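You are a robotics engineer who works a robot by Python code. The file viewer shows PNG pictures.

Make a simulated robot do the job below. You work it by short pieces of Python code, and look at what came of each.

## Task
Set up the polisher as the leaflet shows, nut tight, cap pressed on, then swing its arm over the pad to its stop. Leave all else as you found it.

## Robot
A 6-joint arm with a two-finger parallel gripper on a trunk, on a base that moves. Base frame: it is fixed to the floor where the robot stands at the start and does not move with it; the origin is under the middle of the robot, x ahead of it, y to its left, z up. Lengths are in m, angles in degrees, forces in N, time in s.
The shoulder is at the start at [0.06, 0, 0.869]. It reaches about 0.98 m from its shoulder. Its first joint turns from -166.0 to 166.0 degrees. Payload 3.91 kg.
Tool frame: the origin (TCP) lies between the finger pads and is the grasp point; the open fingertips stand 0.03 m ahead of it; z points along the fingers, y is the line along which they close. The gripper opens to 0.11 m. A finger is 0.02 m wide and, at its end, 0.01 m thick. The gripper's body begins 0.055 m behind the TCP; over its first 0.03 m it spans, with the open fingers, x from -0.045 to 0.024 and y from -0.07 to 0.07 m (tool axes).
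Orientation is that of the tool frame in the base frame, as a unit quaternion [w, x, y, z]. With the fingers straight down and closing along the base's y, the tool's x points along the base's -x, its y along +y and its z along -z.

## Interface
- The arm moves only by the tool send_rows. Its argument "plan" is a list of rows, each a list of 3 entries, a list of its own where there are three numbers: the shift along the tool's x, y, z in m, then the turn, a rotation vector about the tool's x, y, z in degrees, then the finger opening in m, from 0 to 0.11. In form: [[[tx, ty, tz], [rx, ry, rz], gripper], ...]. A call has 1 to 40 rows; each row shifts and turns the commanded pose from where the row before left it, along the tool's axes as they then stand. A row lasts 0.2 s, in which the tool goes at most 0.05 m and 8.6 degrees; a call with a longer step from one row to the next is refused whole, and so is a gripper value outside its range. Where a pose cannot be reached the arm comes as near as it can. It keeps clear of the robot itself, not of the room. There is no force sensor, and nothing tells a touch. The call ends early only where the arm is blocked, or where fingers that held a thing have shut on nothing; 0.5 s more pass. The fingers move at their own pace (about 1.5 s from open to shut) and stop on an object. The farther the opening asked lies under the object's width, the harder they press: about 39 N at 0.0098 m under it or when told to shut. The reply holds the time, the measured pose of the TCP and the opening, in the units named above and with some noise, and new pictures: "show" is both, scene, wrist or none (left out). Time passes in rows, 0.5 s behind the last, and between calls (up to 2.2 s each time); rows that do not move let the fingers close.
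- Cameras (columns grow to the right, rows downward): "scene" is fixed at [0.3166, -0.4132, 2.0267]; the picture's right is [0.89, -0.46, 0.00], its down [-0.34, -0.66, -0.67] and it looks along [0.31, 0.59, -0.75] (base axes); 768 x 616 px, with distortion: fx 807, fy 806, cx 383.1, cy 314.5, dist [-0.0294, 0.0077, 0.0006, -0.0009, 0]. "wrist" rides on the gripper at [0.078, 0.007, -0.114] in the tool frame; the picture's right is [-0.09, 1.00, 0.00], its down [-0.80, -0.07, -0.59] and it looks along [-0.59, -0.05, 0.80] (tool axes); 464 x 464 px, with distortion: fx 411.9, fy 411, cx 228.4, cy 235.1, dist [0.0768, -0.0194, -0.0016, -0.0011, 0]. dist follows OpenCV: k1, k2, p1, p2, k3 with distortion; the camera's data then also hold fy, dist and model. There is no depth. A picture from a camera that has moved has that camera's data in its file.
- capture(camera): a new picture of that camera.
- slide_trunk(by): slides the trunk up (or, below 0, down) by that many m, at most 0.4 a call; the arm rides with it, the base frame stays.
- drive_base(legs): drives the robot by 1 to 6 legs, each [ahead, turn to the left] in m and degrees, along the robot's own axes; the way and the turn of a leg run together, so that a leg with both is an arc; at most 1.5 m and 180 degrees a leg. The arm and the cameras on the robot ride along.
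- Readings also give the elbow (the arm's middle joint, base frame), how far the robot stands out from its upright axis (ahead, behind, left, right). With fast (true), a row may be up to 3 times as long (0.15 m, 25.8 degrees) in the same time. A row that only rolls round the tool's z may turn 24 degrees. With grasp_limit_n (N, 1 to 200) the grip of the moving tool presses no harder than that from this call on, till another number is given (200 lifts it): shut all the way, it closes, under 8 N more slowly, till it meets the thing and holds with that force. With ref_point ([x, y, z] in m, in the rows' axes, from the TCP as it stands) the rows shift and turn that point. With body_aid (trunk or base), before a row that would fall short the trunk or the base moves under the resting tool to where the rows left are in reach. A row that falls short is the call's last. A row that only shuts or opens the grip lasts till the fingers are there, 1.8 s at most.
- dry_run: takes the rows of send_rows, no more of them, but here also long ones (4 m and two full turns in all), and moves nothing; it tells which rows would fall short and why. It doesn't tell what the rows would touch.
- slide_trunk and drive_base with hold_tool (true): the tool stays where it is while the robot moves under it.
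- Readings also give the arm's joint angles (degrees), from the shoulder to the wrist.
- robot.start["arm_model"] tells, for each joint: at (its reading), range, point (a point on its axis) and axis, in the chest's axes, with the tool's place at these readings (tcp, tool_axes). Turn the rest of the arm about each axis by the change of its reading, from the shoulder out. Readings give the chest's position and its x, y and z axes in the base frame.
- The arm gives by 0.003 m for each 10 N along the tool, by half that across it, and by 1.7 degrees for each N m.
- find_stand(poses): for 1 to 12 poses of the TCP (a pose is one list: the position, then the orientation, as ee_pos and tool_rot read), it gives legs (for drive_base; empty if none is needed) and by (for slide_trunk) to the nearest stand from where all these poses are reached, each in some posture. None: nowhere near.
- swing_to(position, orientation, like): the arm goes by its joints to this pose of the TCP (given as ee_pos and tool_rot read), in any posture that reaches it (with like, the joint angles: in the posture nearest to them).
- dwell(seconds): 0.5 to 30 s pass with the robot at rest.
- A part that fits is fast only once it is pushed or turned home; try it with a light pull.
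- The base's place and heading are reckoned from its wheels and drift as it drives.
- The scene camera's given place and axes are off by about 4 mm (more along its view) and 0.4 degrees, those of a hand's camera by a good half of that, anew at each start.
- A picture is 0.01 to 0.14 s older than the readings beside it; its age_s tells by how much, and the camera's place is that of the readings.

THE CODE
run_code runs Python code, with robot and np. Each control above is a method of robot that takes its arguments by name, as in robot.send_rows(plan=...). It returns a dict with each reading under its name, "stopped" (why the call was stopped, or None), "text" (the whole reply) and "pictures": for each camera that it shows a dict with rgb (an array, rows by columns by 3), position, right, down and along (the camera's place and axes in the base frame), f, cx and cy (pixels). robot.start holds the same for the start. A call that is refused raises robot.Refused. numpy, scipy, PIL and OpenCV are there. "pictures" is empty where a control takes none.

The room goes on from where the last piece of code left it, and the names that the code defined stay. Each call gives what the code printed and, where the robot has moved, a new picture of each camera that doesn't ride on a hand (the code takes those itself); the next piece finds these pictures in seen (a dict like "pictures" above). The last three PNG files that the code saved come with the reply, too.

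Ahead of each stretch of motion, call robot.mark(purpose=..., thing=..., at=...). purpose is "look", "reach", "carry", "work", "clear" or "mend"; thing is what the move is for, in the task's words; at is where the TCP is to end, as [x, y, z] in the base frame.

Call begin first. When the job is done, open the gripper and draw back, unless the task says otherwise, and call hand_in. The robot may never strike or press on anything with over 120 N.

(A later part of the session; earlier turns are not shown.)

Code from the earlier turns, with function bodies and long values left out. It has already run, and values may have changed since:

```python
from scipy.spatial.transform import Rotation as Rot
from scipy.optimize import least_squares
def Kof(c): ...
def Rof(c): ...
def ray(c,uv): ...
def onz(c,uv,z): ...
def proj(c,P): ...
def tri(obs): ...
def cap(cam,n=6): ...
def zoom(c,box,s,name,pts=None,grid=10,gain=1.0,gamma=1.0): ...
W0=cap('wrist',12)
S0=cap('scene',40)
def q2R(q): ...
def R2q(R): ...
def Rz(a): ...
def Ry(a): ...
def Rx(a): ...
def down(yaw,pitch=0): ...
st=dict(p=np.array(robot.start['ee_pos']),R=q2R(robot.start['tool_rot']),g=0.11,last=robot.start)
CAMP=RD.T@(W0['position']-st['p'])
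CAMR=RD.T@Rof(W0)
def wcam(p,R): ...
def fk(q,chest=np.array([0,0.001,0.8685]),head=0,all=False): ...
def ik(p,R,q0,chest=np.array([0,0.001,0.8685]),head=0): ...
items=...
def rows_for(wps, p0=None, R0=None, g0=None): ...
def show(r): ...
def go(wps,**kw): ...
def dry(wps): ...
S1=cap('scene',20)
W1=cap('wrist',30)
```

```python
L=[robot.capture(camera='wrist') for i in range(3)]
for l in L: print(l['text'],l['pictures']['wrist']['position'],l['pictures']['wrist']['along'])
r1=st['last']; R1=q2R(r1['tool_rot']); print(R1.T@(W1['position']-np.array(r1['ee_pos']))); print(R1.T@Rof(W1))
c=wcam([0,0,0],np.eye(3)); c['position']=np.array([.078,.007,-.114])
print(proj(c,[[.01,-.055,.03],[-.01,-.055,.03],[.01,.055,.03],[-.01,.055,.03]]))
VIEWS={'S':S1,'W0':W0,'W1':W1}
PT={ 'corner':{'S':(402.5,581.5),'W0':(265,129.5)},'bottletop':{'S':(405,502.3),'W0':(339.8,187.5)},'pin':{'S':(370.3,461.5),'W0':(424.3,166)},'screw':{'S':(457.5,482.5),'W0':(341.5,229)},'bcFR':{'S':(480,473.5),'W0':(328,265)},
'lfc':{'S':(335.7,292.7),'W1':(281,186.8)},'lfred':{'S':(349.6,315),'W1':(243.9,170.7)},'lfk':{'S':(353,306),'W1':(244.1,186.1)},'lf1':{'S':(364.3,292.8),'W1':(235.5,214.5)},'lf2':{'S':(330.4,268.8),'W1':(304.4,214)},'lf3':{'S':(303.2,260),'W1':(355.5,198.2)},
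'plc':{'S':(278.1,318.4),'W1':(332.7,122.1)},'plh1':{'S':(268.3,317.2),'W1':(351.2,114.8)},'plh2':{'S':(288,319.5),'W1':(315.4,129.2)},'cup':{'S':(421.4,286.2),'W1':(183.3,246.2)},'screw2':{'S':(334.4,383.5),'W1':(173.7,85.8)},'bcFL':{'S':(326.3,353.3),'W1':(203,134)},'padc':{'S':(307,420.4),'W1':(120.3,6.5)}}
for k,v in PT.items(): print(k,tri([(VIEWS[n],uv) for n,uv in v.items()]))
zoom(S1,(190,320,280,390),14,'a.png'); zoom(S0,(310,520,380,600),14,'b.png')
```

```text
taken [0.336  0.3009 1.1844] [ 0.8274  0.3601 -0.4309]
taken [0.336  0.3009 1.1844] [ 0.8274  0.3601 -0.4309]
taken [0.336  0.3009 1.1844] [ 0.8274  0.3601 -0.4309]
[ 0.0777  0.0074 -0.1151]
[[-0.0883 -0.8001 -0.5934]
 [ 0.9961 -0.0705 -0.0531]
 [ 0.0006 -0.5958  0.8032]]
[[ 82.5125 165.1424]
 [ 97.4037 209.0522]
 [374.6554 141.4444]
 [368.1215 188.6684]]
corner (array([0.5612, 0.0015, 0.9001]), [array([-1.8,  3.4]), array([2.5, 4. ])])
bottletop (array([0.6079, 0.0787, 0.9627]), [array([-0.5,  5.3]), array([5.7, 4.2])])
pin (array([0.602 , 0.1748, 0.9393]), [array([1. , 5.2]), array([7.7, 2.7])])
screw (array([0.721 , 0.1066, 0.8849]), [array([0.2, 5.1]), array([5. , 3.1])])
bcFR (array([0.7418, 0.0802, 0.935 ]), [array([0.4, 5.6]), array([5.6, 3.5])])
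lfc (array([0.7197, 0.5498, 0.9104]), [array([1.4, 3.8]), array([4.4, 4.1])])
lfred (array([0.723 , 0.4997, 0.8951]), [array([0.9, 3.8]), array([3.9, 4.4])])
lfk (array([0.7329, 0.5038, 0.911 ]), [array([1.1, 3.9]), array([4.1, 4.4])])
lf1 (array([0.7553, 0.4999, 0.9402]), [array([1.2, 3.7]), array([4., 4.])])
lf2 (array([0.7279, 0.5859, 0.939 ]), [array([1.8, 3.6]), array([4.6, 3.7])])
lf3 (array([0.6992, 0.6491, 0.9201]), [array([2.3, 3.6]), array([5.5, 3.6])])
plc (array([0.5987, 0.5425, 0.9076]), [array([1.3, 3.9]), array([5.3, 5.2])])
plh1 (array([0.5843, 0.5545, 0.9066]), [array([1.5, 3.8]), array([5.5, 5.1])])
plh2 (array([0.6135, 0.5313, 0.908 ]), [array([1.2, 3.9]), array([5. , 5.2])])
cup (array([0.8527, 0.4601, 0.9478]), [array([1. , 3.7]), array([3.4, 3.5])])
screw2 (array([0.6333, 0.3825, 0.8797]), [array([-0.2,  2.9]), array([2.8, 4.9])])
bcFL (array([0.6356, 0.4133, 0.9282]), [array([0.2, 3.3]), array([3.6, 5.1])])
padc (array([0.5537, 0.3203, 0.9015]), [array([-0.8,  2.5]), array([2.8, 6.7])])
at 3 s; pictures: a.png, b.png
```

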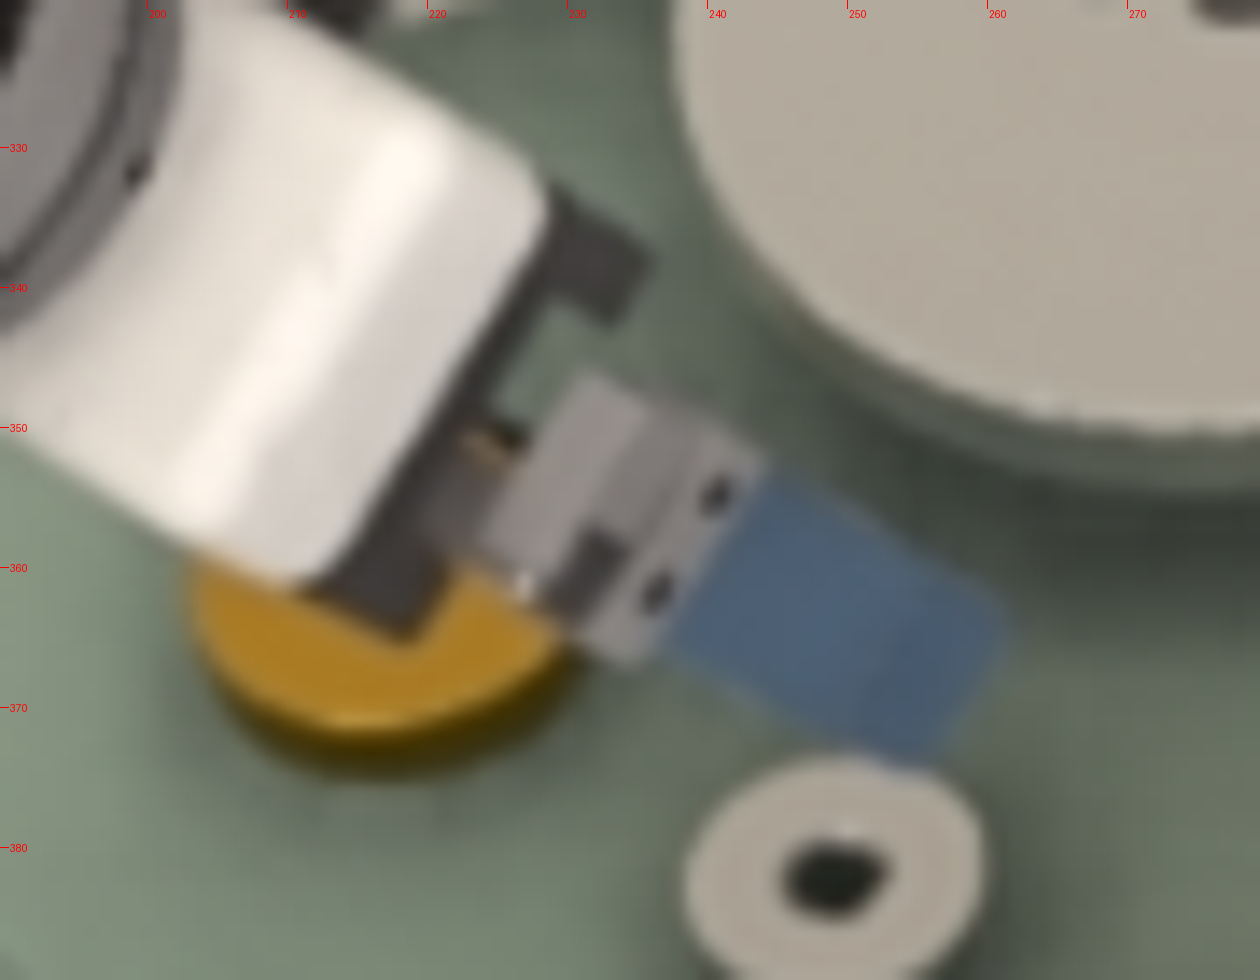

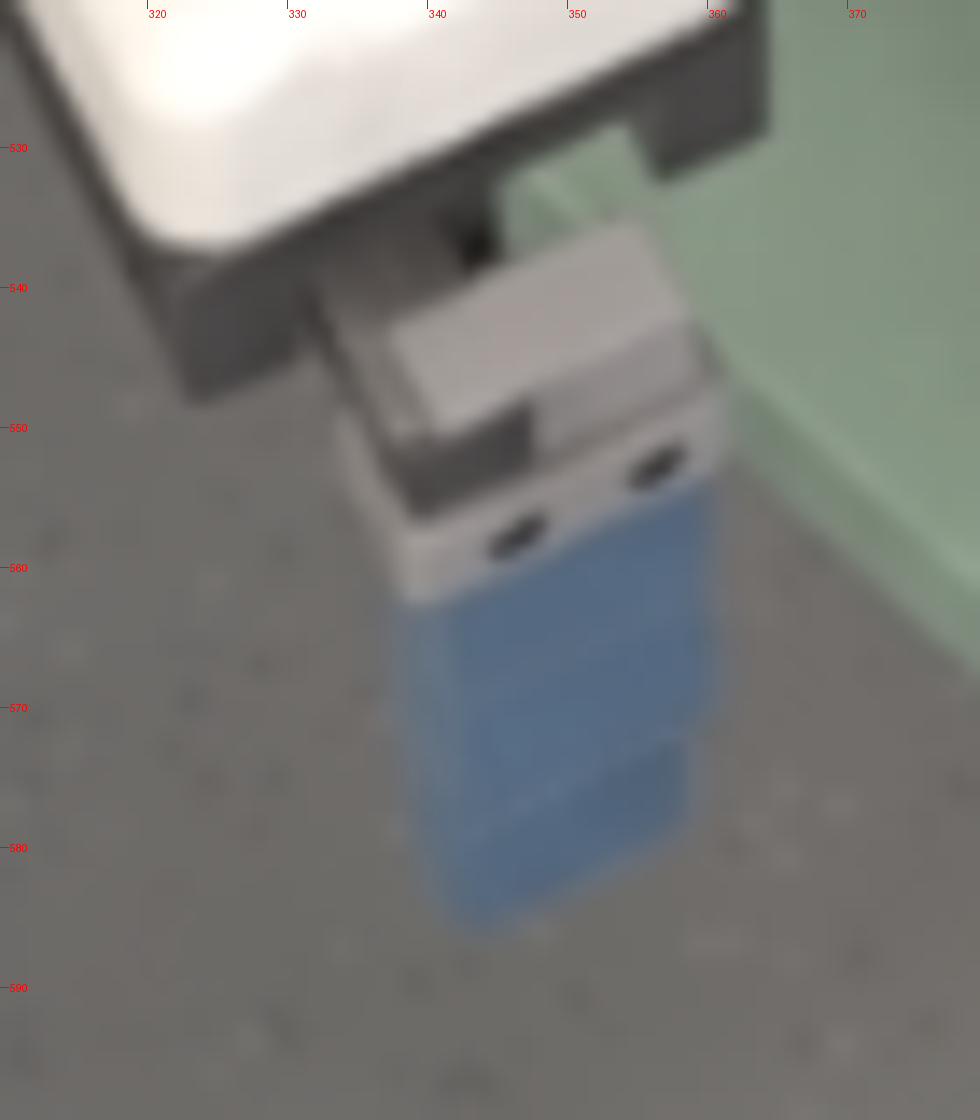

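```python
LOG=[(np.array(robot.start['ee_pos']),q2R(robot.start['tool_rot']),W0),(np.array(r1['ee_pos']),R1,W1)]
def upd_mount():
    global CAMP,CAMR
    CAMR=Rot.from_matrix([R.T@Rof(c) for p,R,c in LOG]).mean().as_matrix()
    CAMP=np.mean([(Rof(c)@CAMR.T).T@(c['position']-p) for p,R,c in LOG]+[np.array([.078,.007,-.114])]*3,0)
upd_mount()
def toolpose(c):
    R=Rof(c)@CAMR.T; return c['position']-R@CAMP,R
def adj(c,x):
    R=Rof(c); M=R@Rot.from_rotvec(x[3:6]).as_matrix(); d=dict(c); d.update(position=c['position']+R@x[:3],right=M[:,0],down=M[:,1],along=M[:,2]); return d
CAL={'s':np.zeros(6),'w':np.zeros(6)}; XP={}; CIRC={}; XC={}; XV={}
SCREW=[('W0',-1,0.11,(346.4,557.8),(356.4,552.8)),('W1',-1,0.11,(236.3,361.9),(240.6,354.7))]
XS=np.array([.006,.02,-.035]); FT=np.array([.01,.03,.055])
def circ_res(c,uv,C):
    P=onz(c,uv,C[2]).reshape(-1,3); a=np.arctan2(P[:,1]-C[1],P[:,0]-C[0])
    f=lambda a:proj(c,np.c_[C[0]+C[3]*np.cos(a),C[1]+C[3]*np.sin(a),np.full(len(a),C[2])]).reshape(-1,2)
    q=f(a); t=f(a+1e-3)-q; t/=np.linalg.norm(t,axis=1)[:,None]; e=uv-q
    return e[:,0]*t[:,1]-e[:,1]*t[:,0]
def V(n):
    return adj(VIEWS[n],CAL['s']) if n[0]=='S' else adj(VIEWS[n],CAL['w']+XV.get(n,0))
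def BA(verbose=True):
    global XS,FT
    pk=list(PT); ck=list(CIRC); wk=[n for n in VIEWS if n[0]=='W']
    for k in pk:
        if k not in XP: XP[k]=tri([(V(n),uv) for n,uv in PT[k].items()])[0]
    x0=np.concatenate([CAL['s'],CAL['w'],XS,FT]+[XV.get(n,np.zeros(6)) for n in wk]+[XP[k] for k in pk]+[XC[k] for k in ck])
    o1=18+6*len(wk); o2=o1+3*len(pk)
    def f(x,rep=False):
        cams={n:adj(VIEWS[n],x[:6]) for n in VIEWS if n[0]=='S'}
        for i,n in enumerate(wk): cams[n]=adj(VIEWS[n],x[6:12]+x[18+6*i:24+6*i])
        out=[x[:3]/[.004,.004,.006],x[3:6]/np.radians(.4),x[6:9]/.0025,x[9:12]/np.radians(.25),(x[12:15]-[.006,.02,-.035])/.02,(x[15:18]-[.01,.03,.055])/[.001,.001,.0005],x[18:o1]/np.tile([.0002]*3+[np.radians(.03)]*3,len(wk))]
        c=adj(wcam([0,0,0],np.eye(3)),x[6:12]); a,z,y=x[15:18]
        e=proj(c,[[a,-y,z],[-a,-y,z],[a,y,z],[-a,y,z]])-[(83,163.7),(97,205.5),(372.5,139),(366.7,184)]; out.append(e.ravel()/1.0)
        if rep: print('tips',e.ravel())
        for n,sg,gap,u1,u2 in SCREW:
            p,R=toolpose(VIEWS[n]); e=proj(cams['S'],[p+R@[s*x[12],sg*(gap/2+x[13]),x[14]] for s in(1,-1)])-[u1,u2]; out.append(e.ravel()/.4)
            if rep: print('screw',n,e.ravel())
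        for n in cams:
            ks=[(i,k) for i,k in enumerate(pk) if n in PT[k]]
            if not ks: continue
            e=proj(cams[n],[x[o1+3*i:o1+3*i+3] for i,k in ks]).reshape(-1,2)-[PT[k][n] for i,k in ks]; out.append(e.ravel()/(.35 if n[0]=='S' else .6))
            if rep: print(n,{k:tuple(float(v) for v in np.round(ee,1)) for (i,k),ee in zip(ks,e) if np.abs(ee).max()>.5})
        for i,k in enumerate(ck):
            for n,uv in CIRC[k].items():
                e=circ_res(cams[n],uv,x[o2+4*i:o2+4*i+4]); out.append(e/(.25*np.sqrt(max(len(e)/8,1))))
                if rep: print(k,n,len(e),'rms %.2f mean %.2f'%(np.sqrt(np.mean(e**2)),e.mean()),end='; ')
        return np.concatenate(out)
    r=least_squares(f,x0,x_scale=1e-3,loss='soft_l1',f_scale=2,max_nfev=15); x=r.x
    sd=np.sqrt(np.diag(np.linalg.pinv(r.jac.T@r.jac)))
    CAL['s']=x[:6];CAL['w']=x[6:12];XS=x[12:15];FT=x[15:18]
    for i,n in enumerate(wk): XV[n]=x[18+6*i:24+6*i]
    for i,k in enumerate(pk): XP[k]=x[o1+3*i:o1+3*i+3]
    for i,k in enumerate(ck): XC[k]=x[o2+4*i:o2+4*i+4]
    if verbose:
        f(x,True); print('\ncost',r.cost,'s',x[:3]*1e3,np.degrees(x[3:6]),'w',x[6:9]*1e3,np.degrees(x[9:12]),XS,FT)
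        for i,k in enumerate(pk): print(k,XP[k],np.round(sd[o1+3*i:o1+3*i+3]*1e3,1))
        for i,k in enumerate(ck): print(k,XC[k],np.round(sd[o2+4*i:o2+4*i+4]*1e3,1))
BA()
```

```text
tips [ 0.0454 -0.5895  0.2088 -0.4783 -0.0867  0.2309 -0.5372  0.1098]
screw W0 [-0.0569 -1.2982  0.1633 -1.2947]
screw W1 [-0.341  -0.7032 -0.2861 -0.4993]
S {}
W0 {'corner': (-2.4, 0.2), 'pin': (0.7, -0.3)}
W1 {'plc': (0.4, 0.5), 'plh2': (0.4, 0.5)}

cost 35.91541061954699 s [ 0.6303  4.8591 -2.9757] [-0.1489  0.0872  0.2748] w [-0.972   2.3253 -5.7821] [-0.2755  0.446   0.1644] [ 0.0056  0.0048 -0.0394] [0.0097 0.0271 0.0557]
corner [ 0.5637 -0.      0.8913] [3.3 2.5 9.2]
bottletop [0.6094 0.0779 0.9599] [3.2 2.1 7.2]
pin [0.6014 0.1726 0.9416] [3.6 3.7 8.9]
screw [0.7215 0.1047 0.8852] [4.3 2.8 8.3]
bcFR [0.7417 0.0778 0.9366] [4.2 2.3 7. ]
lfc [0.7194 0.5483 0.9102] [3.3 2.6 4. ]
lfred [0.7237 0.4988 0.8935] [3.2 2.4 4. ]
lfk [0.7332 0.5025 0.91  ] [3.2 2.4 3.9]
lf1 [0.7551 0.4978 0.9401] [3.2 2.3 3.7]
lf2 [0.7265 0.5833 0.9402] [3.4 2.8 4. ]
lf3 [0.6971 0.6461 0.9221] [3.5 3.4 4.4]
plc [0.5986 0.5421 0.9058] [2.9 2.6 4.1]
plh1 [0.5839 0.5541 0.905 ] [2.9 2.8 4.2]
plh2 [0.6136 0.531  0.906 ] [2.9 2.5 4. ]
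cup [0.8527 0.4577 0.9476] [3.6 2.5 3.8]
screw2 [0.6355 0.3821 0.8745] [2.6 1.7 3.5]
bcFL [0.6369 0.4123 0.925 ] [2.6 1.6 3.3]
padc [0.5557 0.3192 0.8945] [2.1 1.2 3.1]
at 3 s; pictures: none, as the robot has not moved
```

```python
def intool(c,n):
    p,R=toolpose(VIEWS[n]); d=dict(c); M=R.T@Rof(c); d.update(position=R.T@(c['position']-p),right=M[:,0],down=M[:,1],along=M[:,2]); return d
a0=intool(V('S'),'W0'); a1=intool(V('S'),'W1')
for n,u,v in [('rail+',(323,548.3),(219,365.7)),('rail-',(364.5,529),(236.2,338)),('tip+',(343.5,586),(255.5,375)),('tip-',(358.5,578.5),(262,364.5)),('carr+',(338.5,562.5),(235,367)),('carrtop-',(355,535),(231.5,346))]:
    print(n,tri([(a0,u),(a1,v)]))
from scipy.ndimage import map_coordinates,gaussian_filter1d
def cpts(C,a): a=np.radians(a); return np.c_[C[0]+C[3]*np.cos(a),C[1]+C[3]*np.sin(a),np.full(len(a),C[2])]
def edges(c,C,angs,w=3,img=None,minq=3,ch=None,sign=0):
    img=(c['rgb'] if img is None else img).astype(float); angs=np.array(angs,float)
    if ch is not None: img=(img@np.array(ch,float))[:,:,None]
    q=proj(c,cpts(C,angs)); t=proj(c,cpts(C,angs+.1))-q; t/=np.linalg.norm(t,axis=1)[:,None]; n=np.c_[t[:,1],-t[:,0]]
    cc=proj(c,C[:3]); n*=np.sign(np.sum(n*(q-cc),1))[:,None]
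    s=np.arange(-w-1,w+1.01,.1); out=[]
    for qi,ni in zip(q,n):
        P=qi+s[:,None]*ni
        if P.min()<1 or P[:,0].max()>img.shape[1]-2 or P[:,1].max()>img.shape[0]-2: continue
        pr=np.array([map_coordinates(img[:,:,k],[P[:,1],P[:,0]],order=1) for k in range(img.shape[2])])
        g=gaussian_filter1d(pr,5,axis=1,order=1,mode='nearest')*10
        g=np.linalg.norm(g,axis=0) if sign==0 else sign*g.sum(0)
        i=10+np.argmax(g[10:-10])
        if i in(10,len(s)-11) or g[i]<minq: continue
        out.append(P[i])
    return np.array(out).reshape(-1,2)
def fitc(obs,C0,fix=()):
    C0=np.array(C0,float); fr=[i for i in range(4) if i not in fix]
    def f(x):
        C=C0.copy();C[fr]=x; return np.concatenate([circ_res(c,uv,C) for c,uv in obs])
    r=least_squares(f,C0[fr],loss='soft_l1',f_scale=.3,x_scale=1e-3); C=C0.copy();C[fr]=r.x; return C,np.sqrt(np.mean(r.fun**2))
def track(C,spec,fix=(),ws=(5,2.5,1.5),**kw):
    for w in ws:
        obs=[(c,edges(c,C,a,w,**kw)) for c,a in spec]; C,e=fitc(obs,C,fix)
    print(C,'rms %.2f'%e,[len(o[1]) for o in obs]); return C,[o[1] for o in obs]
ar=np.arange
C,o=track([.5986,.5421,.906,.075],[(V('S'),ar(0,360,5)),(V('W1'),np.r_[ar(95,345,5)])]); XC['platen']=C; CIRC['platen']={'S':o[0],'W1':o[1]}
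C,o2=track([.5557,.3192,.896,.075],[(V('S'),ar(-10,160,4)),(V('W1'),np.r_[ar(-75,85,4)])]); XC['pad']=C; CIRC['pad']={'S':o2[0],'W1':o2[1]}
C,o3=track([.78,.34,.93,.09],[(V('S'),ar(-20,140,4)),(V('W1'),np.r_[ar(5,80,4),ar(-100,-65,4)])]); XC['disc']=C; CIRC['disc']={'S':o3[0],'W1':o3[1]}
zoom(S1,(225,275,485,470),5,'a.png',pts=np.r_[o[0],o2[0],o3[0]]); zoom(W1,(0,0,464,300),3,'b.png',pts=np.r_[o[1],o2[1],o3[1]],grid=20); zoom(S1,(85,255,275,395),8,'c.png',gamma=.7)
```

```text
rail+ (array([ 0.0229, -0.0429, -0.043 ]), [array([-0.,  0.]), array([-0., -0.])])
rail- (array([-0.0217, -0.0457, -0.048 ]), [array([ 0., -0.]), array([0., 0.])])
tip+ (array([ 0.0094, -0.0542,  0.0399]), [array([-0. ,  0.2]), array([-0.1, -0.1])])
tip- (array([-0.0085, -0.0539,  0.0405]), [array([-0. ,  0.1]), array([-0. , -0.1])])
carr+ (array([ 0.0134, -0.057 , -0.0282]), [array([ 0., -0.]), array([0., 0.])])
carrtop- (array([-0.0091, -0.0503, -0.0551]), [array([ 0., -0.]), array([0., 0.])])
[0.5984 0.542  0.9049 0.0742] rms 0.28 [72, 49]
[0.5557 0.3195 0.8951 0.0739] rms 0.28 [43, 38]
[0.7768 0.3365 0.9334 0.0882] rms 0.21 [40, 27]
at 3 s; pictures: a.png, b.png, c.png
```

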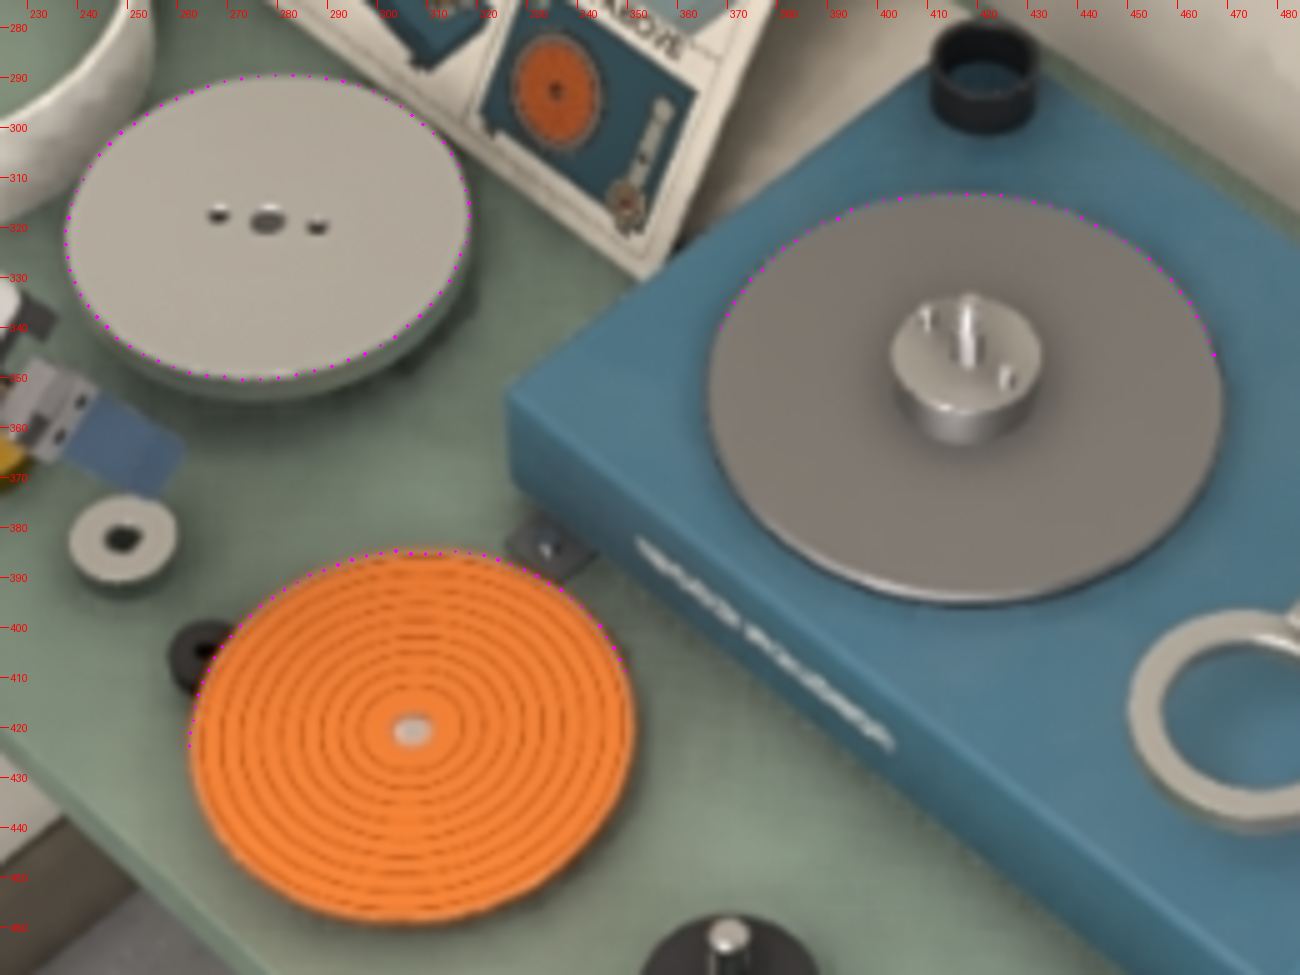

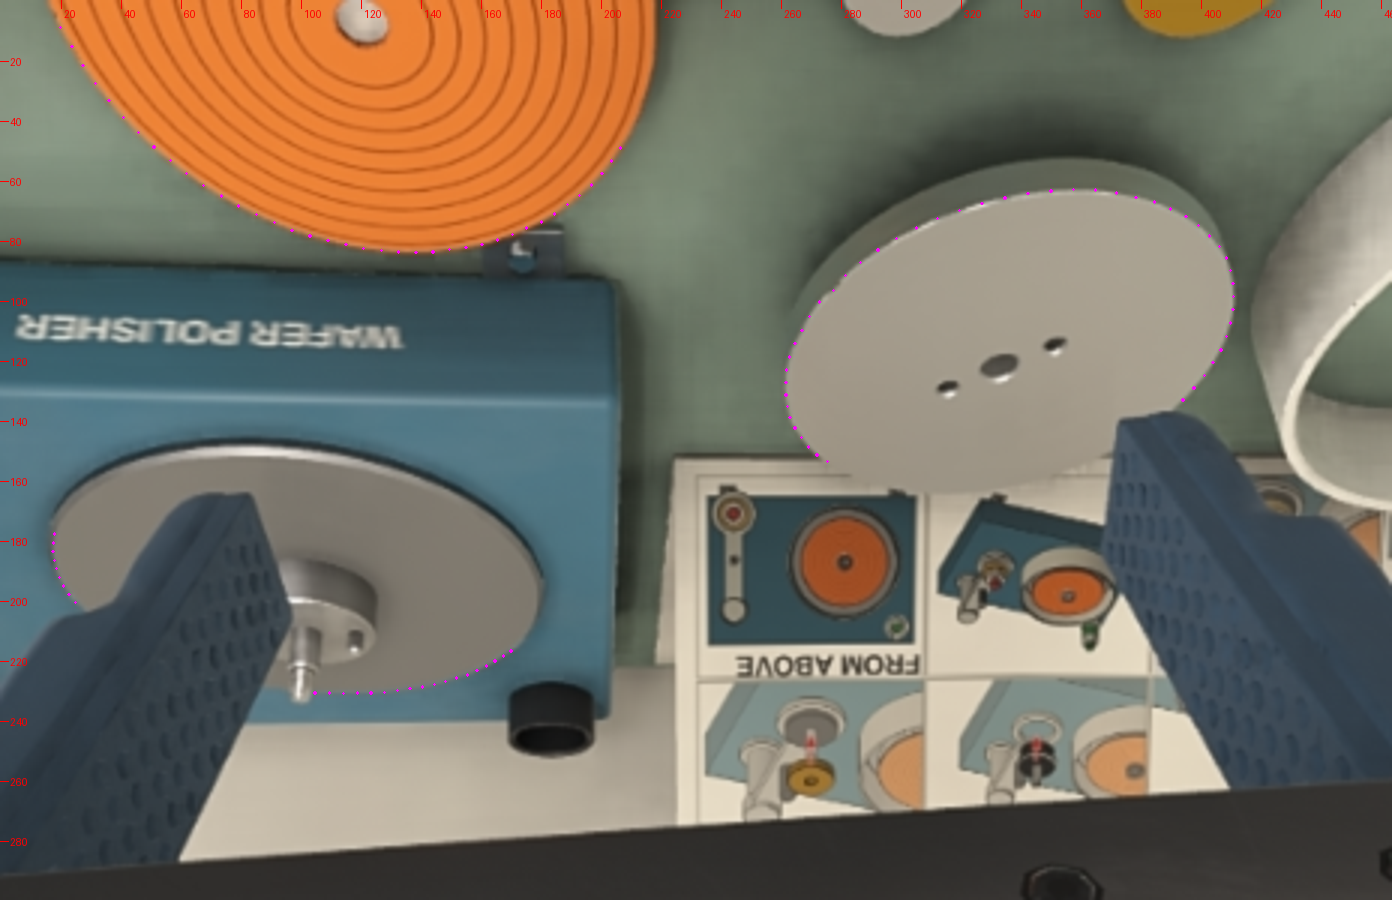

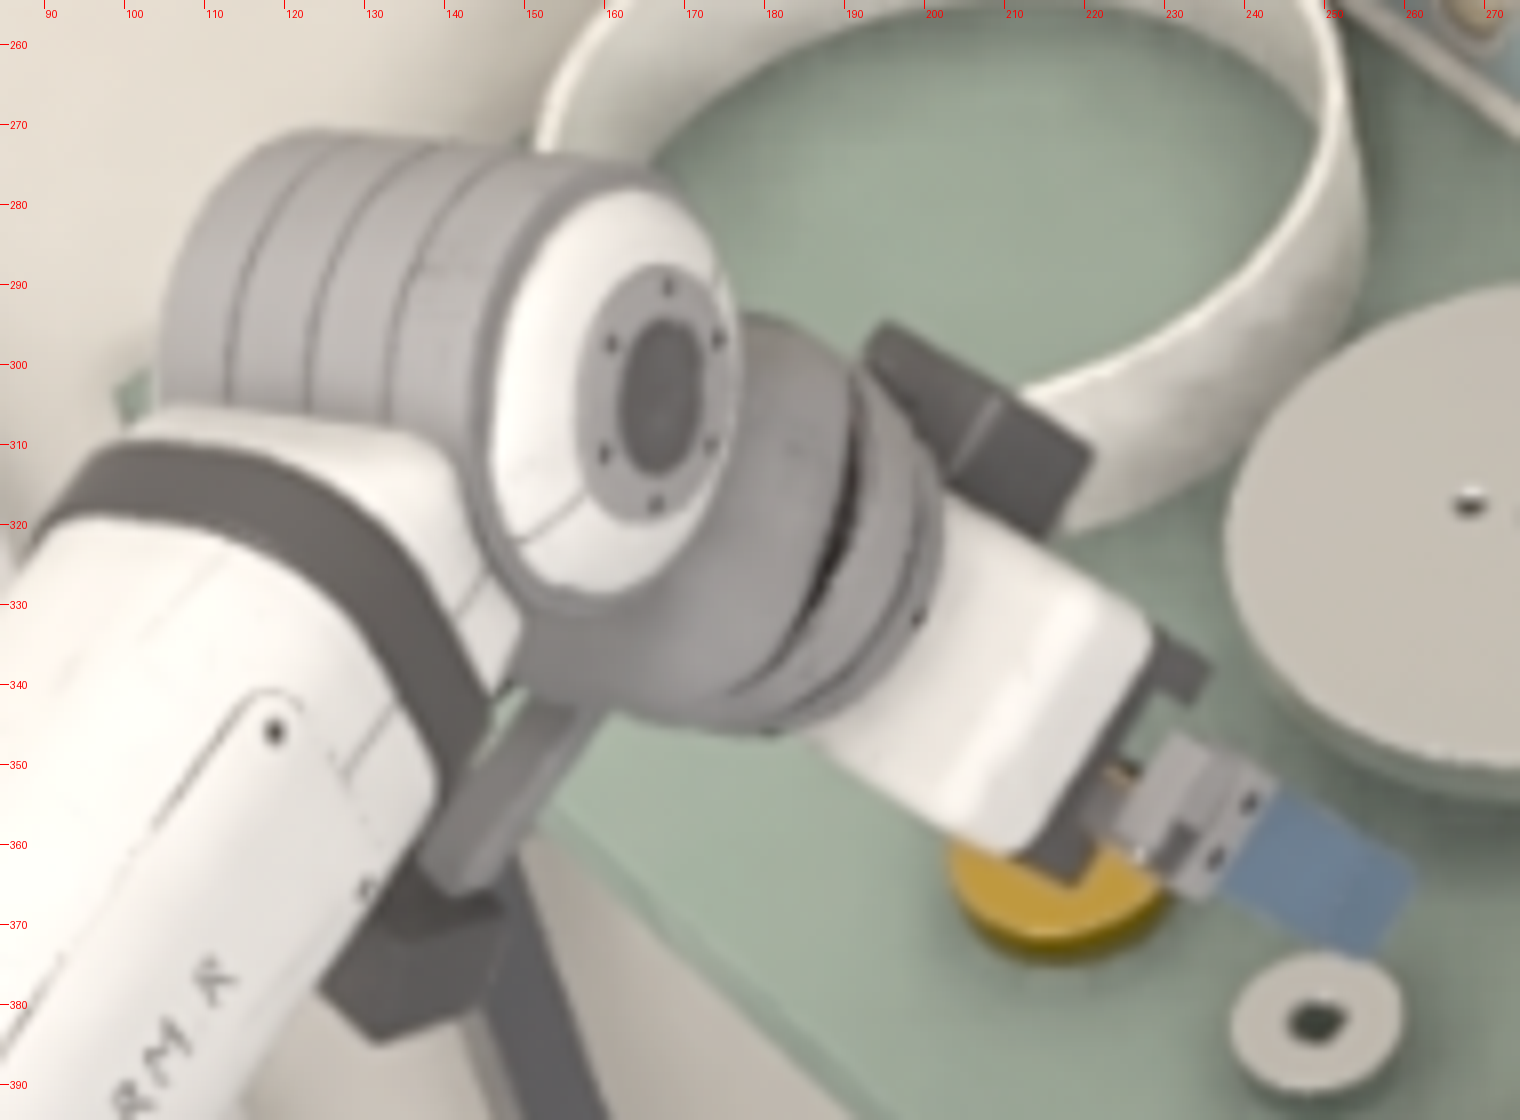

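```python
import inspect
BASRC='''
def BA(verbose=True):
    global XS,FT
    pk=list(PT); ck=list(CIRC); wk=[n for n in VIEWS if n[0]=='W']
    for k in pk:
        if k not in XP: XP[k]=tri([(V(n),uv) for n,uv in PT[k].items()])[0]
    x0=np.concatenate([CAL['s'],CAL['w'],XS,FT]+[XV.get(n,np.zeros(6)) for n in wk]+[XP[k] for k in pk]+[XC[k] for k in ck])
    o1=18+6*len(wk); o2=o1+3*len(pk)
    def f(x,rep=False):
        cams={n:adj(VIEWS[n],x[:6]) for n in VIEWS if n[0]=='S'}
        for i,n in enumerate(wk): cams[n]=adj(VIEWS[n],x[6:12]+x[18+6*i:24+6*i])
        out=[x[:3]/[.004,.004,.006],x[3:6]/np.radians(.4),x[6:9]/[.0025,.0025,.004],x[9:12]/np.radians(.25),(x[12:15]-[.006,.015,-.05])/.002,(x[15:18]-[.01,.03,.055])/[.001,.001,.0005],x[18:o1]/np.tile([VN[0]]*3+[np.radians(VN[1])]*3,len(wk))]
        c=adj(wcam([0,0,0],np.eye(3)),x[6:12]); a,z,y=x[15:18]
        e=proj(c,[[a,-y,z],[-a,-y,z],[a,y,z],[-a,y,z]])-[(83,163.7),(97,205.5),(372.5,139),(366.7,184)]; out.append(e.ravel()/1.0)
        if rep: print('tips',e.ravel())
        for n,sg,gap,u1,u2 in SCREW:
            p,R=toolpose(adj(VIEWS[n],x[18+6*wk.index(n):24+6*wk.index(n)])); e=proj(cams['S'],[p+R@[s*x[12],sg*(gap/2+x[13]),x[14]] for s in(1,-1)])-[u1,u2]; out.append(e.ravel()/.4)
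            if rep: print('screw',n,e.ravel())
        for n in cams:
            ks=[(i,k) for i,k in enumerate(pk) if n in PT[k]]
            if not ks: continue
            e=proj(cams[n],[x[o1+3*i:o1+3*i+3] for i,k in ks]).reshape(-1,2)-[PT[k][n] for i,k in ks]; out.append(e.ravel()/(.35 if n[0]=='S' else .6))
            if rep: print(n,{k:tuple(float(v) for v in np.round(ee,1)) for (i,k),ee in zip(ks,e) if np.abs(ee).max()>.5})
        for i,k in enumerate(ck):
            for n,uv in CIRC[k].items():
                e=circ_res(cams[n],uv,x[o2+4*i:o2+4*i+4]); out.append(e/(.3*np.sqrt(max(len(e)/6,1))))
                if rep: print(k,n,len(e),'rms %.2f mean %.2f'%(np.sqrt(np.mean(e**2)),e.mean()),end='; ')
        for a,b in SAMEZ: out.append([(x[o1+3*pk.index(a)+2]-x[o1+3*pk.index(b)+2])/.0007])
        return np.concatenate(out)
    r=least_squares(f,x0,x_scale=1e-3,loss='soft_l1',f_scale=2,max_nfev=20); x=r.x
    sd=np.sqrt(np.diag(np.linalg.pinv(r.jac.T@r.jac)))
    CAL['s']=x[:6];CAL['w']=x[6:12];XS=x[12:15];FT=x[15:18]
    for i,n in enumerate(wk): XV[n]=x[18+6*i:24+6*i]
    for i,k in enumerate(pk): XP[k]=x[o1+3*i:o1+3*i+3]
    for i,k in enumerate(ck): XC[k]=x[o2+4*i:o2+4*i+4]
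    if verbose:
        f(x,True); print(); print('cost',r.cost,'s',x[:3]*1e3,np.degrees(x[3:6]),'w',x[6:9]*1e3,np.degrees(x[9:12]),XS,FT)
        for n in wk: print(n,XV[n][:3]*1e3,np.degrees(XV[n][3:]))
        for i,k in enumerate(pk): print(k,XP[k],np.round(sd[o1+3*i:o1+3*i+3]*1e3,1))
        for i,k in enumerate(ck): print(k,XC[k],np.round(sd[o2+4*i:o2+4*i+4]*1e3,1))
'''
exec(BASRC); VN=(.0003,.05); SAMEZ=[('screw','screw2'),('bcFR','bcFL')]
PT['corner']['W0']=(265.3,129.3)
BA()
a0=intool(V('S'),'W0'); a1=intool(V('S'),'W1')
for n,u,v in [('rail+',(323,548.3),(219,365.7)),('rail-',(364.5,529),(236.2,338)),('tip+',(343.5,586),(255.5,375)),('tip-',(358.5,578.5),(262,364.5)),('carr+',(338.5,562.5),(235,367)),('carrtop-',(355,535),(231.5,346)),('prot',(365.5,486),(221.5,311.5))]:
    print(n,tri([(a0,u),(a1,v)]))
```

```text
tips [-0.0396 -0.1689  0.1964 -0.0966 -0.0661  0.1743 -0.2955  0.1757]
screw W0 [-0.0226  0.0192  0.154   0.0431]
screw W1 [-0.1385 -0.1484 -0.0896  0.0951]
S {}
W0 {}
W1 {'screw2': (-0.2, -0.6)}
platen S 72 rms 0.19 mean -0.02; platen W1 49 rms 0.21 mean 0.01; pad S 43 rms 0.24 mean -0.07; pad W1 38 rms 0.15 mean 0.03; disc S 40 rms 0.18 mean 0.02; disc W1 27 rms 0.15 mean -0.01; 
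cost 16.057217220718883 s [  2.1881   3.4091 -13.4618] [-0.274   0.2901  0.1388] w [-0.0467  1.1821 -2.3828] [-0.0362  0.1496  0.1888] [ 0.0056  0.0157 -0.0487] [0.0096 0.0297 0.0554]
W0 [ 0.1085  0.0164 -0.0429] [-0.0124  0.0119  0.0015]
W1 [-0.0759 -0.0521 -0.0023] [ 0.0146 -0.0014  0.0037]
corner [0.5749 0.0037 0.8579] [1.7 1.4 3.8]
bottletop [0.6199 0.0816 0.9371] [1.7 1.5 3.4]
pin [0.6106 0.1783 0.9204] [2.  2.2 4.3]
screw [0.7339 0.1073 0.8638] [1.8 1.4 2.3]
bcFR [0.7546 0.08   0.9165] [1.8 1.4 2.1]
lfc [0.7272 0.5508 0.9012] [2.1 2.  2.4]
lfred [0.7318 0.501  0.8839] [2.1 1.9 2.4]
lfk [0.7413 0.5045 0.9009] [2.1 1.9 2.3]
lf1 [0.7632 0.4996 0.9317] [2.1 1.8 2.2]
lf2 [0.734  0.5858 0.9321] [2.2 2.1 2.3]
lf3 [0.7038 0.6484 0.9144] [2.3 2.5 2.6]
plc [0.6049 0.5452 0.8964] [1.9 2.  2.4]
plh1 [0.59   0.5573 0.8958] [1.9 2.1 2.5]
plh2 [0.6202 0.5339 0.8966] [1.9 1.9 2.4]
cup [0.8622 0.4588 0.9395] [2.2 1.9 2.3]
screw2 [0.6428 0.3831 0.8639] [1.7 1.4 2.2]
bcFL [0.6436 0.4135 0.9164] [1.7 1.3 2. ]
padc [0.5615 0.3193 0.8846] [1.4 1.  1.9]
platen [0.6046 0.545  0.896  0.0752] [1.7 1.5 2.  0.3]
pad [0.5614 0.3193 0.8856 0.0751] [1.4 1.  1.8 0.5]
disc [0.7854 0.3361 0.9241 0.0902] [1.8 1.5 2.  0.5]
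rail+ (array([ 0.0223, -0.0523, -0.0513]), [array([-0.1,  0.4]), array([-0.1, -0.2])])
rail- (array([-0.0223, -0.0553, -0.0566]), [array([-0. ,  0.3]), array([-0.1, -0.2])])
tip+ (array([ 0.0087, -0.0642,  0.0311]), [array([-0.1,  0.6]), array([-0.2, -0.4])])
tip- (array([-0.0092, -0.0639,  0.0316]), [array([-0.1,  0.5]), array([-0.1, -0.3])])
carr+ (array([ 0.0128, -0.0665, -0.0365]), [array([-0. ,  0.3]), array([-0.1, -0.2])])
carrtop- (array([-0.0096, -0.0598, -0.0635]), [array([-0. ,  0.3]), array([-0.1, -0.2])])
prot (array([-0.0433, -0.0163, -0.0632]), [array([-0. ,  0.6]), array([-0.2, -0.4])])
at 3 s; pictures: none, as the robot has not moved
```

```python
ZT=0.858
VIEWS['S0']=S0
s=V('S'); s0=V('S0'); w1=V('W1')
C=XC['platen'].copy(); C[2]-=.013
Cb,o=track(C,[(w1,ar(170,270,4))],fix=(0,1,3),ws=(2.5,1.5),minq=1.5)
Cb2,o=track(C,[(s,ar(220,300,4))],fix=(0,1,3),ws=(1.5,1.5),minq=1.5)
def zon(c,uv,xy):
    d=ray(c,uv)[0]; o=c['position']; t=np.dot(np.array(xy)-o[:2],d[:2])/np.dot(d[:2],d[:2]); return o+d*t
hub=XC['disc'][:2]
print('hubtop',zon(s,(417.7,345.4),hub),'spindle base',zon(w1,(101.5,210.5),hub),'shoulder',zon(w1,(100.5,222.5),hub),'top',zon(w1,(99.5,232.5),hub))
for n,uv,r in [('brass',(217.5,360),.025),('steel',(249,382),.018),('cap',(145.8,316.6),.01)]:
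    C=np.r_[onz(s0,uv,ZT+.012),r]; C,o=track(C,[(s0,ar(-10,170,8))] if n=='cap' else [(s0,ar(0,360,8))],fix=(2,),ws=(2,1.5)); globals()['C'+n]=C
print('nut',onz(s,(266,405),ZT+.014))
C=np.r_[onz(s0,(202,270.5),ZT+.05),.098]; Cring,o=track(C,[(s0,ar(0,180,5))],fix=(2,),ws=(3,1.5),sign=-1)
print([onz(s,u,ZT) for u in [(402.5,581.5),(99,303),(590.5,390)]])
print([onz(s,u,.917) for u in [(326.3,353.3),(480,473.5),(571,382)]])
print([onz(s,u,.948) for u in [(410.2,338.3),(425.7,350.2)]])
```

```text
[0.6046 0.545  0.8831 0.0752] rms 0.13 [25]
[0.6046 0.545  0.8826 0.0752] rms 0.09 [20]
hubtop [0.7852 0.3362 0.941 ] spindle base [0.7854 0.3359 0.9419] shoulder [0.7854 0.3361 0.9578] top [0.7854 0.336  0.9708]
[0.4736 0.5252 0.87   0.0259] rms 0.12 [45]
[0.5066 0.4518 0.87   0.019 ] rms 0.15 [45]
[0.3877 0.6904 0.87   0.0105] rms 0.10 [23]
nut [0.514  0.3902 0.872 ]
[0.5197 0.7222 0.908  0.0985] rms 0.13 [36]
[array([0.5749, 0.0037, 0.858 ]), array([0.3175, 0.7802, 0.858 ]), array([1.0459, 0.1587, 0.858 ])]
[array([0.6433, 0.4125, 0.917 ]), array([0.7545, 0.0801, 0.917 ]), array([0.9897, 0.1589, 0.917 ])]
[array([0.7784, 0.3515, 0.948 ]), array([0.7891, 0.3156, 0.948 ])]
at 3 s; pictures: none, as the robot has not moved
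```

```python
def side(head,tilt=0):
    z=np.array([np.cos(np.radians(head)),np.sin(np.radians(head)),0]); y=np.array([0,0,1.]); x=np.cross(y,z)
    return np.c_[x,y,z]@Rx(tilt)
def boxpts(x0,x1,y0,y1,z0,z1,d=.006):
    g=[np.linspace(a,b,max(2,int(abs(b-a)/d)+1)) for a,b in((x0,x1),(y0,y1),(z0,z1))]
    P=np.array(np.meshgrid(*g)).reshape(3,-1).T
    m=np.zeros(len(P),bool)
    for i in range(3): m|=(P[:,i]==g[i][0])|(P[:,i]==g[i][-1])
    return P[m]
def grip_pts(g):
    h=g/2; a=np.radians(ar(0,360,12))
    return {'fing':np.concatenate([boxpts(-.01,.01,s*h,s*(h+.01),.01,.03,.004) for s in(1,-1)]+[boxpts(-.013,.013,s*h,s*(h+.0155),-.06,.012,.005) for s in(1,-1)]),
     'body':np.r_[boxpts(-.024,.024,-.056,.056,-.12,-.053),boxpts(-.046,-.02,-.022,.022,-.115,-.06),np.concatenate([np.c_[.045*np.cos(a),.045*np.sin(a),np.full(len(a),z)] for z in ar(-.2,-.1,.01)])],
     'cam':boxpts(.03,.105,-.018,.03,-.15,-.1)}
TH=18.5; U=Rz(TH)
def sd_cyl(P,c,r,z0,z1):
    d=np.c_[np.hypot(P[:,0]-c[0],P[:,1]-c[1])-r,np.abs(P[:,2]-(z0+z1)/2)-(z1-z0)/2]; return np.linalg.norm(np.maximum(d,0),axis=1)+np.minimum(d.max(1),0)
def sd_tube(P,c,r0,r1,z0,z1):
    d=np.c_[np.abs(np.hypot(P[:,0]-c[0],P[:,1]-c[1])-(r0+r1)/2)-(r1-r0)/2,np.abs(P[:,2]-(z0+z1)/2)-(z1-z0)/2]; return np.linalg.norm(np.maximum(d,0),axis=1)+np.minimum(d.max(1),0)
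def sd_box(P,o,R,lo,hi):
    Q=(P-o)@R; lo=np.array(lo);hi=np.array(hi); d=np.abs(Q-(lo+hi)/2)-(hi-lo)/2; return np.linalg.norm(np.maximum(d,0),axis=1)+np.minimum(d.max(1),0)
lf=np.array([XP[k] for k in('lfc','lfred','lfk','lf1','lf2','lf3')]); n=np.linalg.svd(lf-lf.mean(0))[2][2]; n*=np.sign(n[2])
def onpl(c,uv): d=ray(c,uv)[0]; return c['position']+d*np.dot(lf.mean(0)-c['position'],n)/np.dot(d,n)
LC=[onpl(s,u) for u in [(355,331),(217,229),(413.5,190),(257,96)]]; print(n,np.array(LC))
e1=(LC[1]-LC[0]);e1/=np.linalg.norm(e1); e2=np.cross(e1,n); e2*=np.sign(e2[2])
OB={'table':lambda P:sd_box(P,np.array([.5749,.0037,0]),U,(0,0,.83),(.5,.82,ZT)),
'base':lambda P:sd_box(P,np.array([.7545,.08,0]),U,(-.002,-.002,ZT),(.25,.353,.919)),
'disc':lambda P:sd_cyl(P,hub,.09,.9,.924),'hub':lambda P:sd_cyl(P,hub,.026,.9,.942),'spindle':lambda P:sd_cyl(P,hub,.006,.9,.972),
'platen':lambda P:sd_cyl(P,(.6046,.545),.075,.882,.896),'pad':lambda P:sd_cyl(P,(.5614,.3193),.075,.882,.886),
'steel':lambda P:sd_cyl(P,Csteel,.019,ZT,.871),'brass':lambda P:sd_cyl(P,Cbrass,.026,ZT,.871),'nut':lambda P:sd_cyl(P,(.514,.39),.015,ZT,.874),'cap':lambda P:sd_cyl(P,Ccap,.011,ZT,.876),
'ring':lambda P:sd_tube(P,Cring,.093,.0985,ZT,.91),'holder':lambda P:np.minimum(sd_cyl(P,XP['pin'],.03,ZT,.89),sd_cyl(P,XP['pin'],.007,ZT,.922)),'bottle':lambda P:sd_cyl(P,XP['bottletop'],.018,ZT,.938),
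'leaflet':lambda P:sd_box(P,LC[0],np.c_[e1,e2,n],(0,0,-.005),(np.linalg.norm(LC[1]-LC[0]),np.linalg.norm(LC[2]-LC[0]),0)),
'cup':lambda P:sd_tube(P,XP['cup'],.017,.02,.9,.94),
'wallB':lambda P:.51-((P-[.5749,.0037,0])@U)[:,0],'wallL':lambda P:.83-((P-[.5749,.0037,0])@U)[:,1]}
def clear(wps,skip=(),p0=None,R0=None,g0=None,q0=None,chest=None,head=None,thr=.03):
    p=st['p'].copy() if p0 is None else np.array(p0); R=st['R'] if R0 is None else R0; g=st['g'] if g0 is None else g0
    q=st['last']['joint angles'] if q0 is None else q0
    chest=np.array(st['last']['chest position']) if chest is None else np.array(chest); head=st['last']['robot x, y, heading'][2] if head is None else head
    rows,_,_,_=rows_for(wps,p,R,g); best={}; Q=[]
    for t,rv,g in rows:
        for k in range(2):
            pp=p+R@np.array(t)*(k+1)/2; RR=R@Rot.from_rotvec(np.radians(rv)*(k+1)/2).as_matrix()
            parts={a:(pp+b@RR.T,0) for a,b in grip_pts(g).items()}
            if k==1:
                q,e=ik(pp,RR,q,chest,head); Q.append(np.r_[q,e*1e3]); J=fk(q,chest,head,True)[2]
                parts['wrist']=(J[5][None],.068); parts['fore']=(np.linspace(J[4],J[5],12),.052); parts['upper']=(np.linspace(J[1],J[3],12),.07)
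            for a,(P,rad) in parts.items():
                for o,f in OB.items():
                    if o in skip: continue
                    d=f(P).min()-rad
                    if d<best.get((a,o),thr): best[(a,o)]=d
        p,R=pp,RR
    Q=np.array(Q); print({k:round(float(v)*1e3,1) for k,v in best.items()}); print(len(rows),'rows; q end',np.round(Q[-1],1),'\n min',np.round(Q.min(0)),'max',np.round(Q.max(0)),'maxstep',np.round(np.abs(np.diff(Q,axis=0)).max(0)) if len(Q)>1 else '')
    return q
def platen_grasp(head,al,rp,rt,c,zb):
    e=-np.array([np.cos(np.radians(head)),np.sin(np.radians(head)),0]); R=side(head,al)
    return np.r_[c[:2],zb]-rp*e-R[:,2]*(rp+rt+.03)+R[:,1]*.007,R
pg,Rg=platen_grasp(54,15,.03,.042,XC['platen'],.882); print(pg,Rg)
pre=pg-Rg[:,2]*.11
q=clear([(pre,Rg,.074)]); q=clear([(pg,Rg,.074,.01)],p0=pre,R0=Rg,q0=q)
Rp=side(20.3); pp=np.r_[hub,.949]-Rp[:,2]*.072
q=clear([(pg+[0,0,.08],side(54),.014),(pp+[0,0,.05],Rp,.014),(pp,Rp,.014)],p0=pg,R0=Rg,q0=q,skip=['platen'])
dry([(pre,Rg,.074)])
```

```text
[-0.8158 -0.2649  0.514 ] [[0.7295 0.4744 0.8661]
 [0.5973 0.8719 0.8612]
 [0.8742 0.5215 1.1201]
 [0.7414 0.9244 1.117 ]]
[0.5654 0.491  0.9152] [[-0.809   0.1521  0.5678]
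 [ 0.5878  0.2094  0.7815]
 [ 0.      0.9659 -0.2588]]
{('fing', 'pad'): 14.0, ('fing', 'steel'): 21.2, ('fing', 'nut'): 15.8, ('body', 'pad'): 17.9}
12 rows; q end [-36.8  14.    0.  124.4 150.9  36.2 -70.4   0. ] 
 min [-43.   2.   0.  91.  -5.  18. -70.   0.] max [-36.  14.   0. 124. 151.  57.  24.   0.] maxstep [ 2.  3.  0.  4. 27.  7. 22.  0.]
{('fing', 'pad'): 14.0, ('fing', 'steel'): 3.4, ('fing', 'nut'): 12.5, ('body', 'pad'): 3.6, ('fing', 'table'): 3.3, ('body', 'nut'): 8.8, ('fing', 'platen'): 2.9, ('body', 'table'): 16.8, ('body', 'steel'): 3.8, ('wrist', 'pad'): 22.6}
11 rows; q end [-40.3  28.1   0.  107.  154.5  32.3 -71.7   0. ] 
 min [-40.  15.   0. 107. 151.  32. -72.   0.] max [-37.  28.   0. 123. 154.  36. -71.   0.] maxstep [0. 1. 0. 2. 0. 0. 0. 0.]
{('body', 'pad'): 7.0, ('body', 'steel'): 19.6, ('body', 'nut'): 22.9, ('body', 'base'): 11.6, ('fing', 'disc'): 2.5, ('fing', 'hub'): 16.0, ('wrist', 'pad'): -3.9, ('fing', 'base'): 7.5, ('wrist', 'table'): 23.0, ('wrist', 'holder'): 27.5, ('fore', 'pad'): 12.1}
10 rows; q end [-27.2  31.4   0.  104.9 189.4  46.7 -96.5   0. ] 
 min [-40.  24.   0. 103. 157.  38. -98.   0.] max [-27.  31.   0. 108. 191.  47. -74.   0.] maxstep [2. 2. 0. 2. 6. 6. 4. 0.]
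12 every row is in reach
at 3 s; pictures: scene
```

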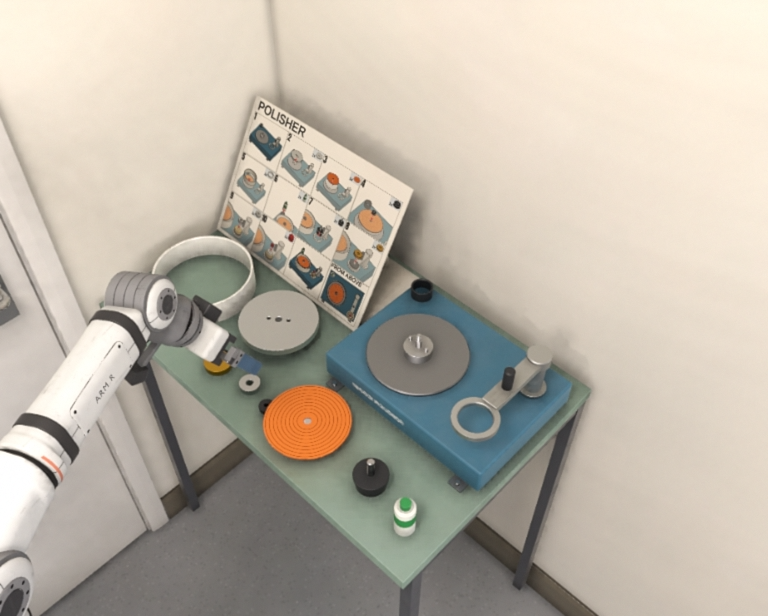

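```python
def clearq(q0,q1,g,skip=(),thr=.05):
    chest=np.array(st['last']['chest position']); head=st['last']['robot x, y, heading'][2]; best={}; tr=[]
    for q in np.linspace(q0,q1,25):
        pp,RR,J=fk(q,chest,head,True); tr.append(pp)
        parts={a:(pp+b@RR.T,0) for a,b in grip_pts(g).items()}
        parts['wrist']=(J[5][None],.068); parts['fore']=(np.linspace(J[4],J[5],12),.052)
        for a,(P,rad) in parts.items():
            for o,f in OB.items():
                if o in skip: continue
                d=f(P).min()-rad
                if d<best.get((a,o),thr): best[(a,o)]=d
    print({k:round(float(v)*1e3,1) for k,v in best.items()}); print(np.array(tr)[::4])
pg,Rg=platen_grasp(52,15.5,.03,.042,XC['platen'],.882)
pre=pg-Rg[:,2]*.13+[0,0,.018]
qp,e=ik(pre,Rg,[-36.8,14,0,124.4,-29,-36,110]); print(pre,qp)
clearq(np.array(st['last']['joint angles']),qp,.11)
c=wcam(pre,Rg); print(proj(c,[XC['platen'][:3],np.r_[hub,.95],XP['cup'],XP['lfc'],XP['bcFL'],XP['screw2'],Csteel[:3]]))
```

```text
[0.4866 0.3939 0.9687] [-37.8785   8.7229   0.     126.2508 -26.5099 -31.803  109.1353]
{('fing', 'pad'): 18.3, ('fing', 'nut'): 24.2, ('fing', 'table'): 39.7, ('fing', 'steel'): 39.3, ('body', 'pad'): 48.1}
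[[0.449  0.3503 1.1196]
 [0.4822 0.3641 1.0868]
 [0.5057 0.3751 1.0569]
 [0.5181 0.384  1.0298]
 [0.519  0.3906 1.0058]
 [0.5084 0.3942 0.9852]
 [0.4871 0.3937 0.9688]]
[[202.6882  62.8082]
 [271.8312 364.6286]
 [284.5992 259.0802]
 [244.1458 138.4848]
 [214.266  252.8606]
 [140.5595 284.6719]
 [ 55.2099  97.6566]]
at 3 s; pictures: none, as the robot has not moved
```

```python
def swing(p,R,like):
    r=robot.swing_to(position=[float(x) for x in p],orientation=[float(x) for x in R2q(R)],like=[float(x) for x in like]); st.update(p=np.array(p,float),R=R,last=r); show(r); return r
def snap(name,n=12):
    c=cap('wrist',n); VIEWS[name]=c; r=st['last']; LOG.append((np.array(r['ee_pos']),q2R(r['tool_rot']),c)); upd_mount()
    p,R=toolpose(c); print(name,'tool',p,'vs cmd mm',np.round((p-st['p'])*1e3,2),'deg',np.round(np.degrees(Rot.from_matrix(R@st['R'].T).as_rotvec()),2)); return c
robot.mark(purpose='reach',thing='platen',at=[float(x) for x in pg])
r=swing(pre,Rg,qp); print(r['text'])
W2=snap('W2'); S2=cap('scene',16)
zoom(W2,(0,0,464,300),3,'a.png',grid=20,pts=proj(V('W2'),[XP[k] for k in XP])); zoom(S2,(130,320,290,460),9,'b.png')
```

```text
t 5.3 pos [0.4871, 0.3945, 0.9691] err mm [0.5 0.6 0.4] rot err [-0.01 -0.15  0.22] gap 0.11 q [-37.9, 8.8, 0.0, 126.1, -26.7, -31.7, 109.2] stopped None
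time_s: 5.3
ee_pos: [0.4871, 0.3945, 0.9691]
tool_rot: [0.197, 0.257, 0.753, 0.573]
finger_gap: 0.11
joint angles: [-37.9, 8.8, 0.0, 126.1, -26.7, -31.7, 109.2]
elbow: [0.1366, 0.0613, 1.2571]
trunk travel left (down, up): [-0.294, 0.316]
robot x, y, heading: [0.004, -0.0007, -0.1]
stands out: [0.522, 0.26, 0.436, 0.263]
chest position: [-0.0003, 0.0017, 0.8685]
chest axes: [[1.0, 0.0, 0.0001], [0.0, 1.0, 0.0], [-0.0001, 0.0, 1.0]]
W2 tool [0.4865 0.3947 0.9691] vs cmd mm [-0.12  0.76  0.37] deg [-0.02 -0.09  0.25]
at 5 s; pictures: scene, a.png, b.png
```

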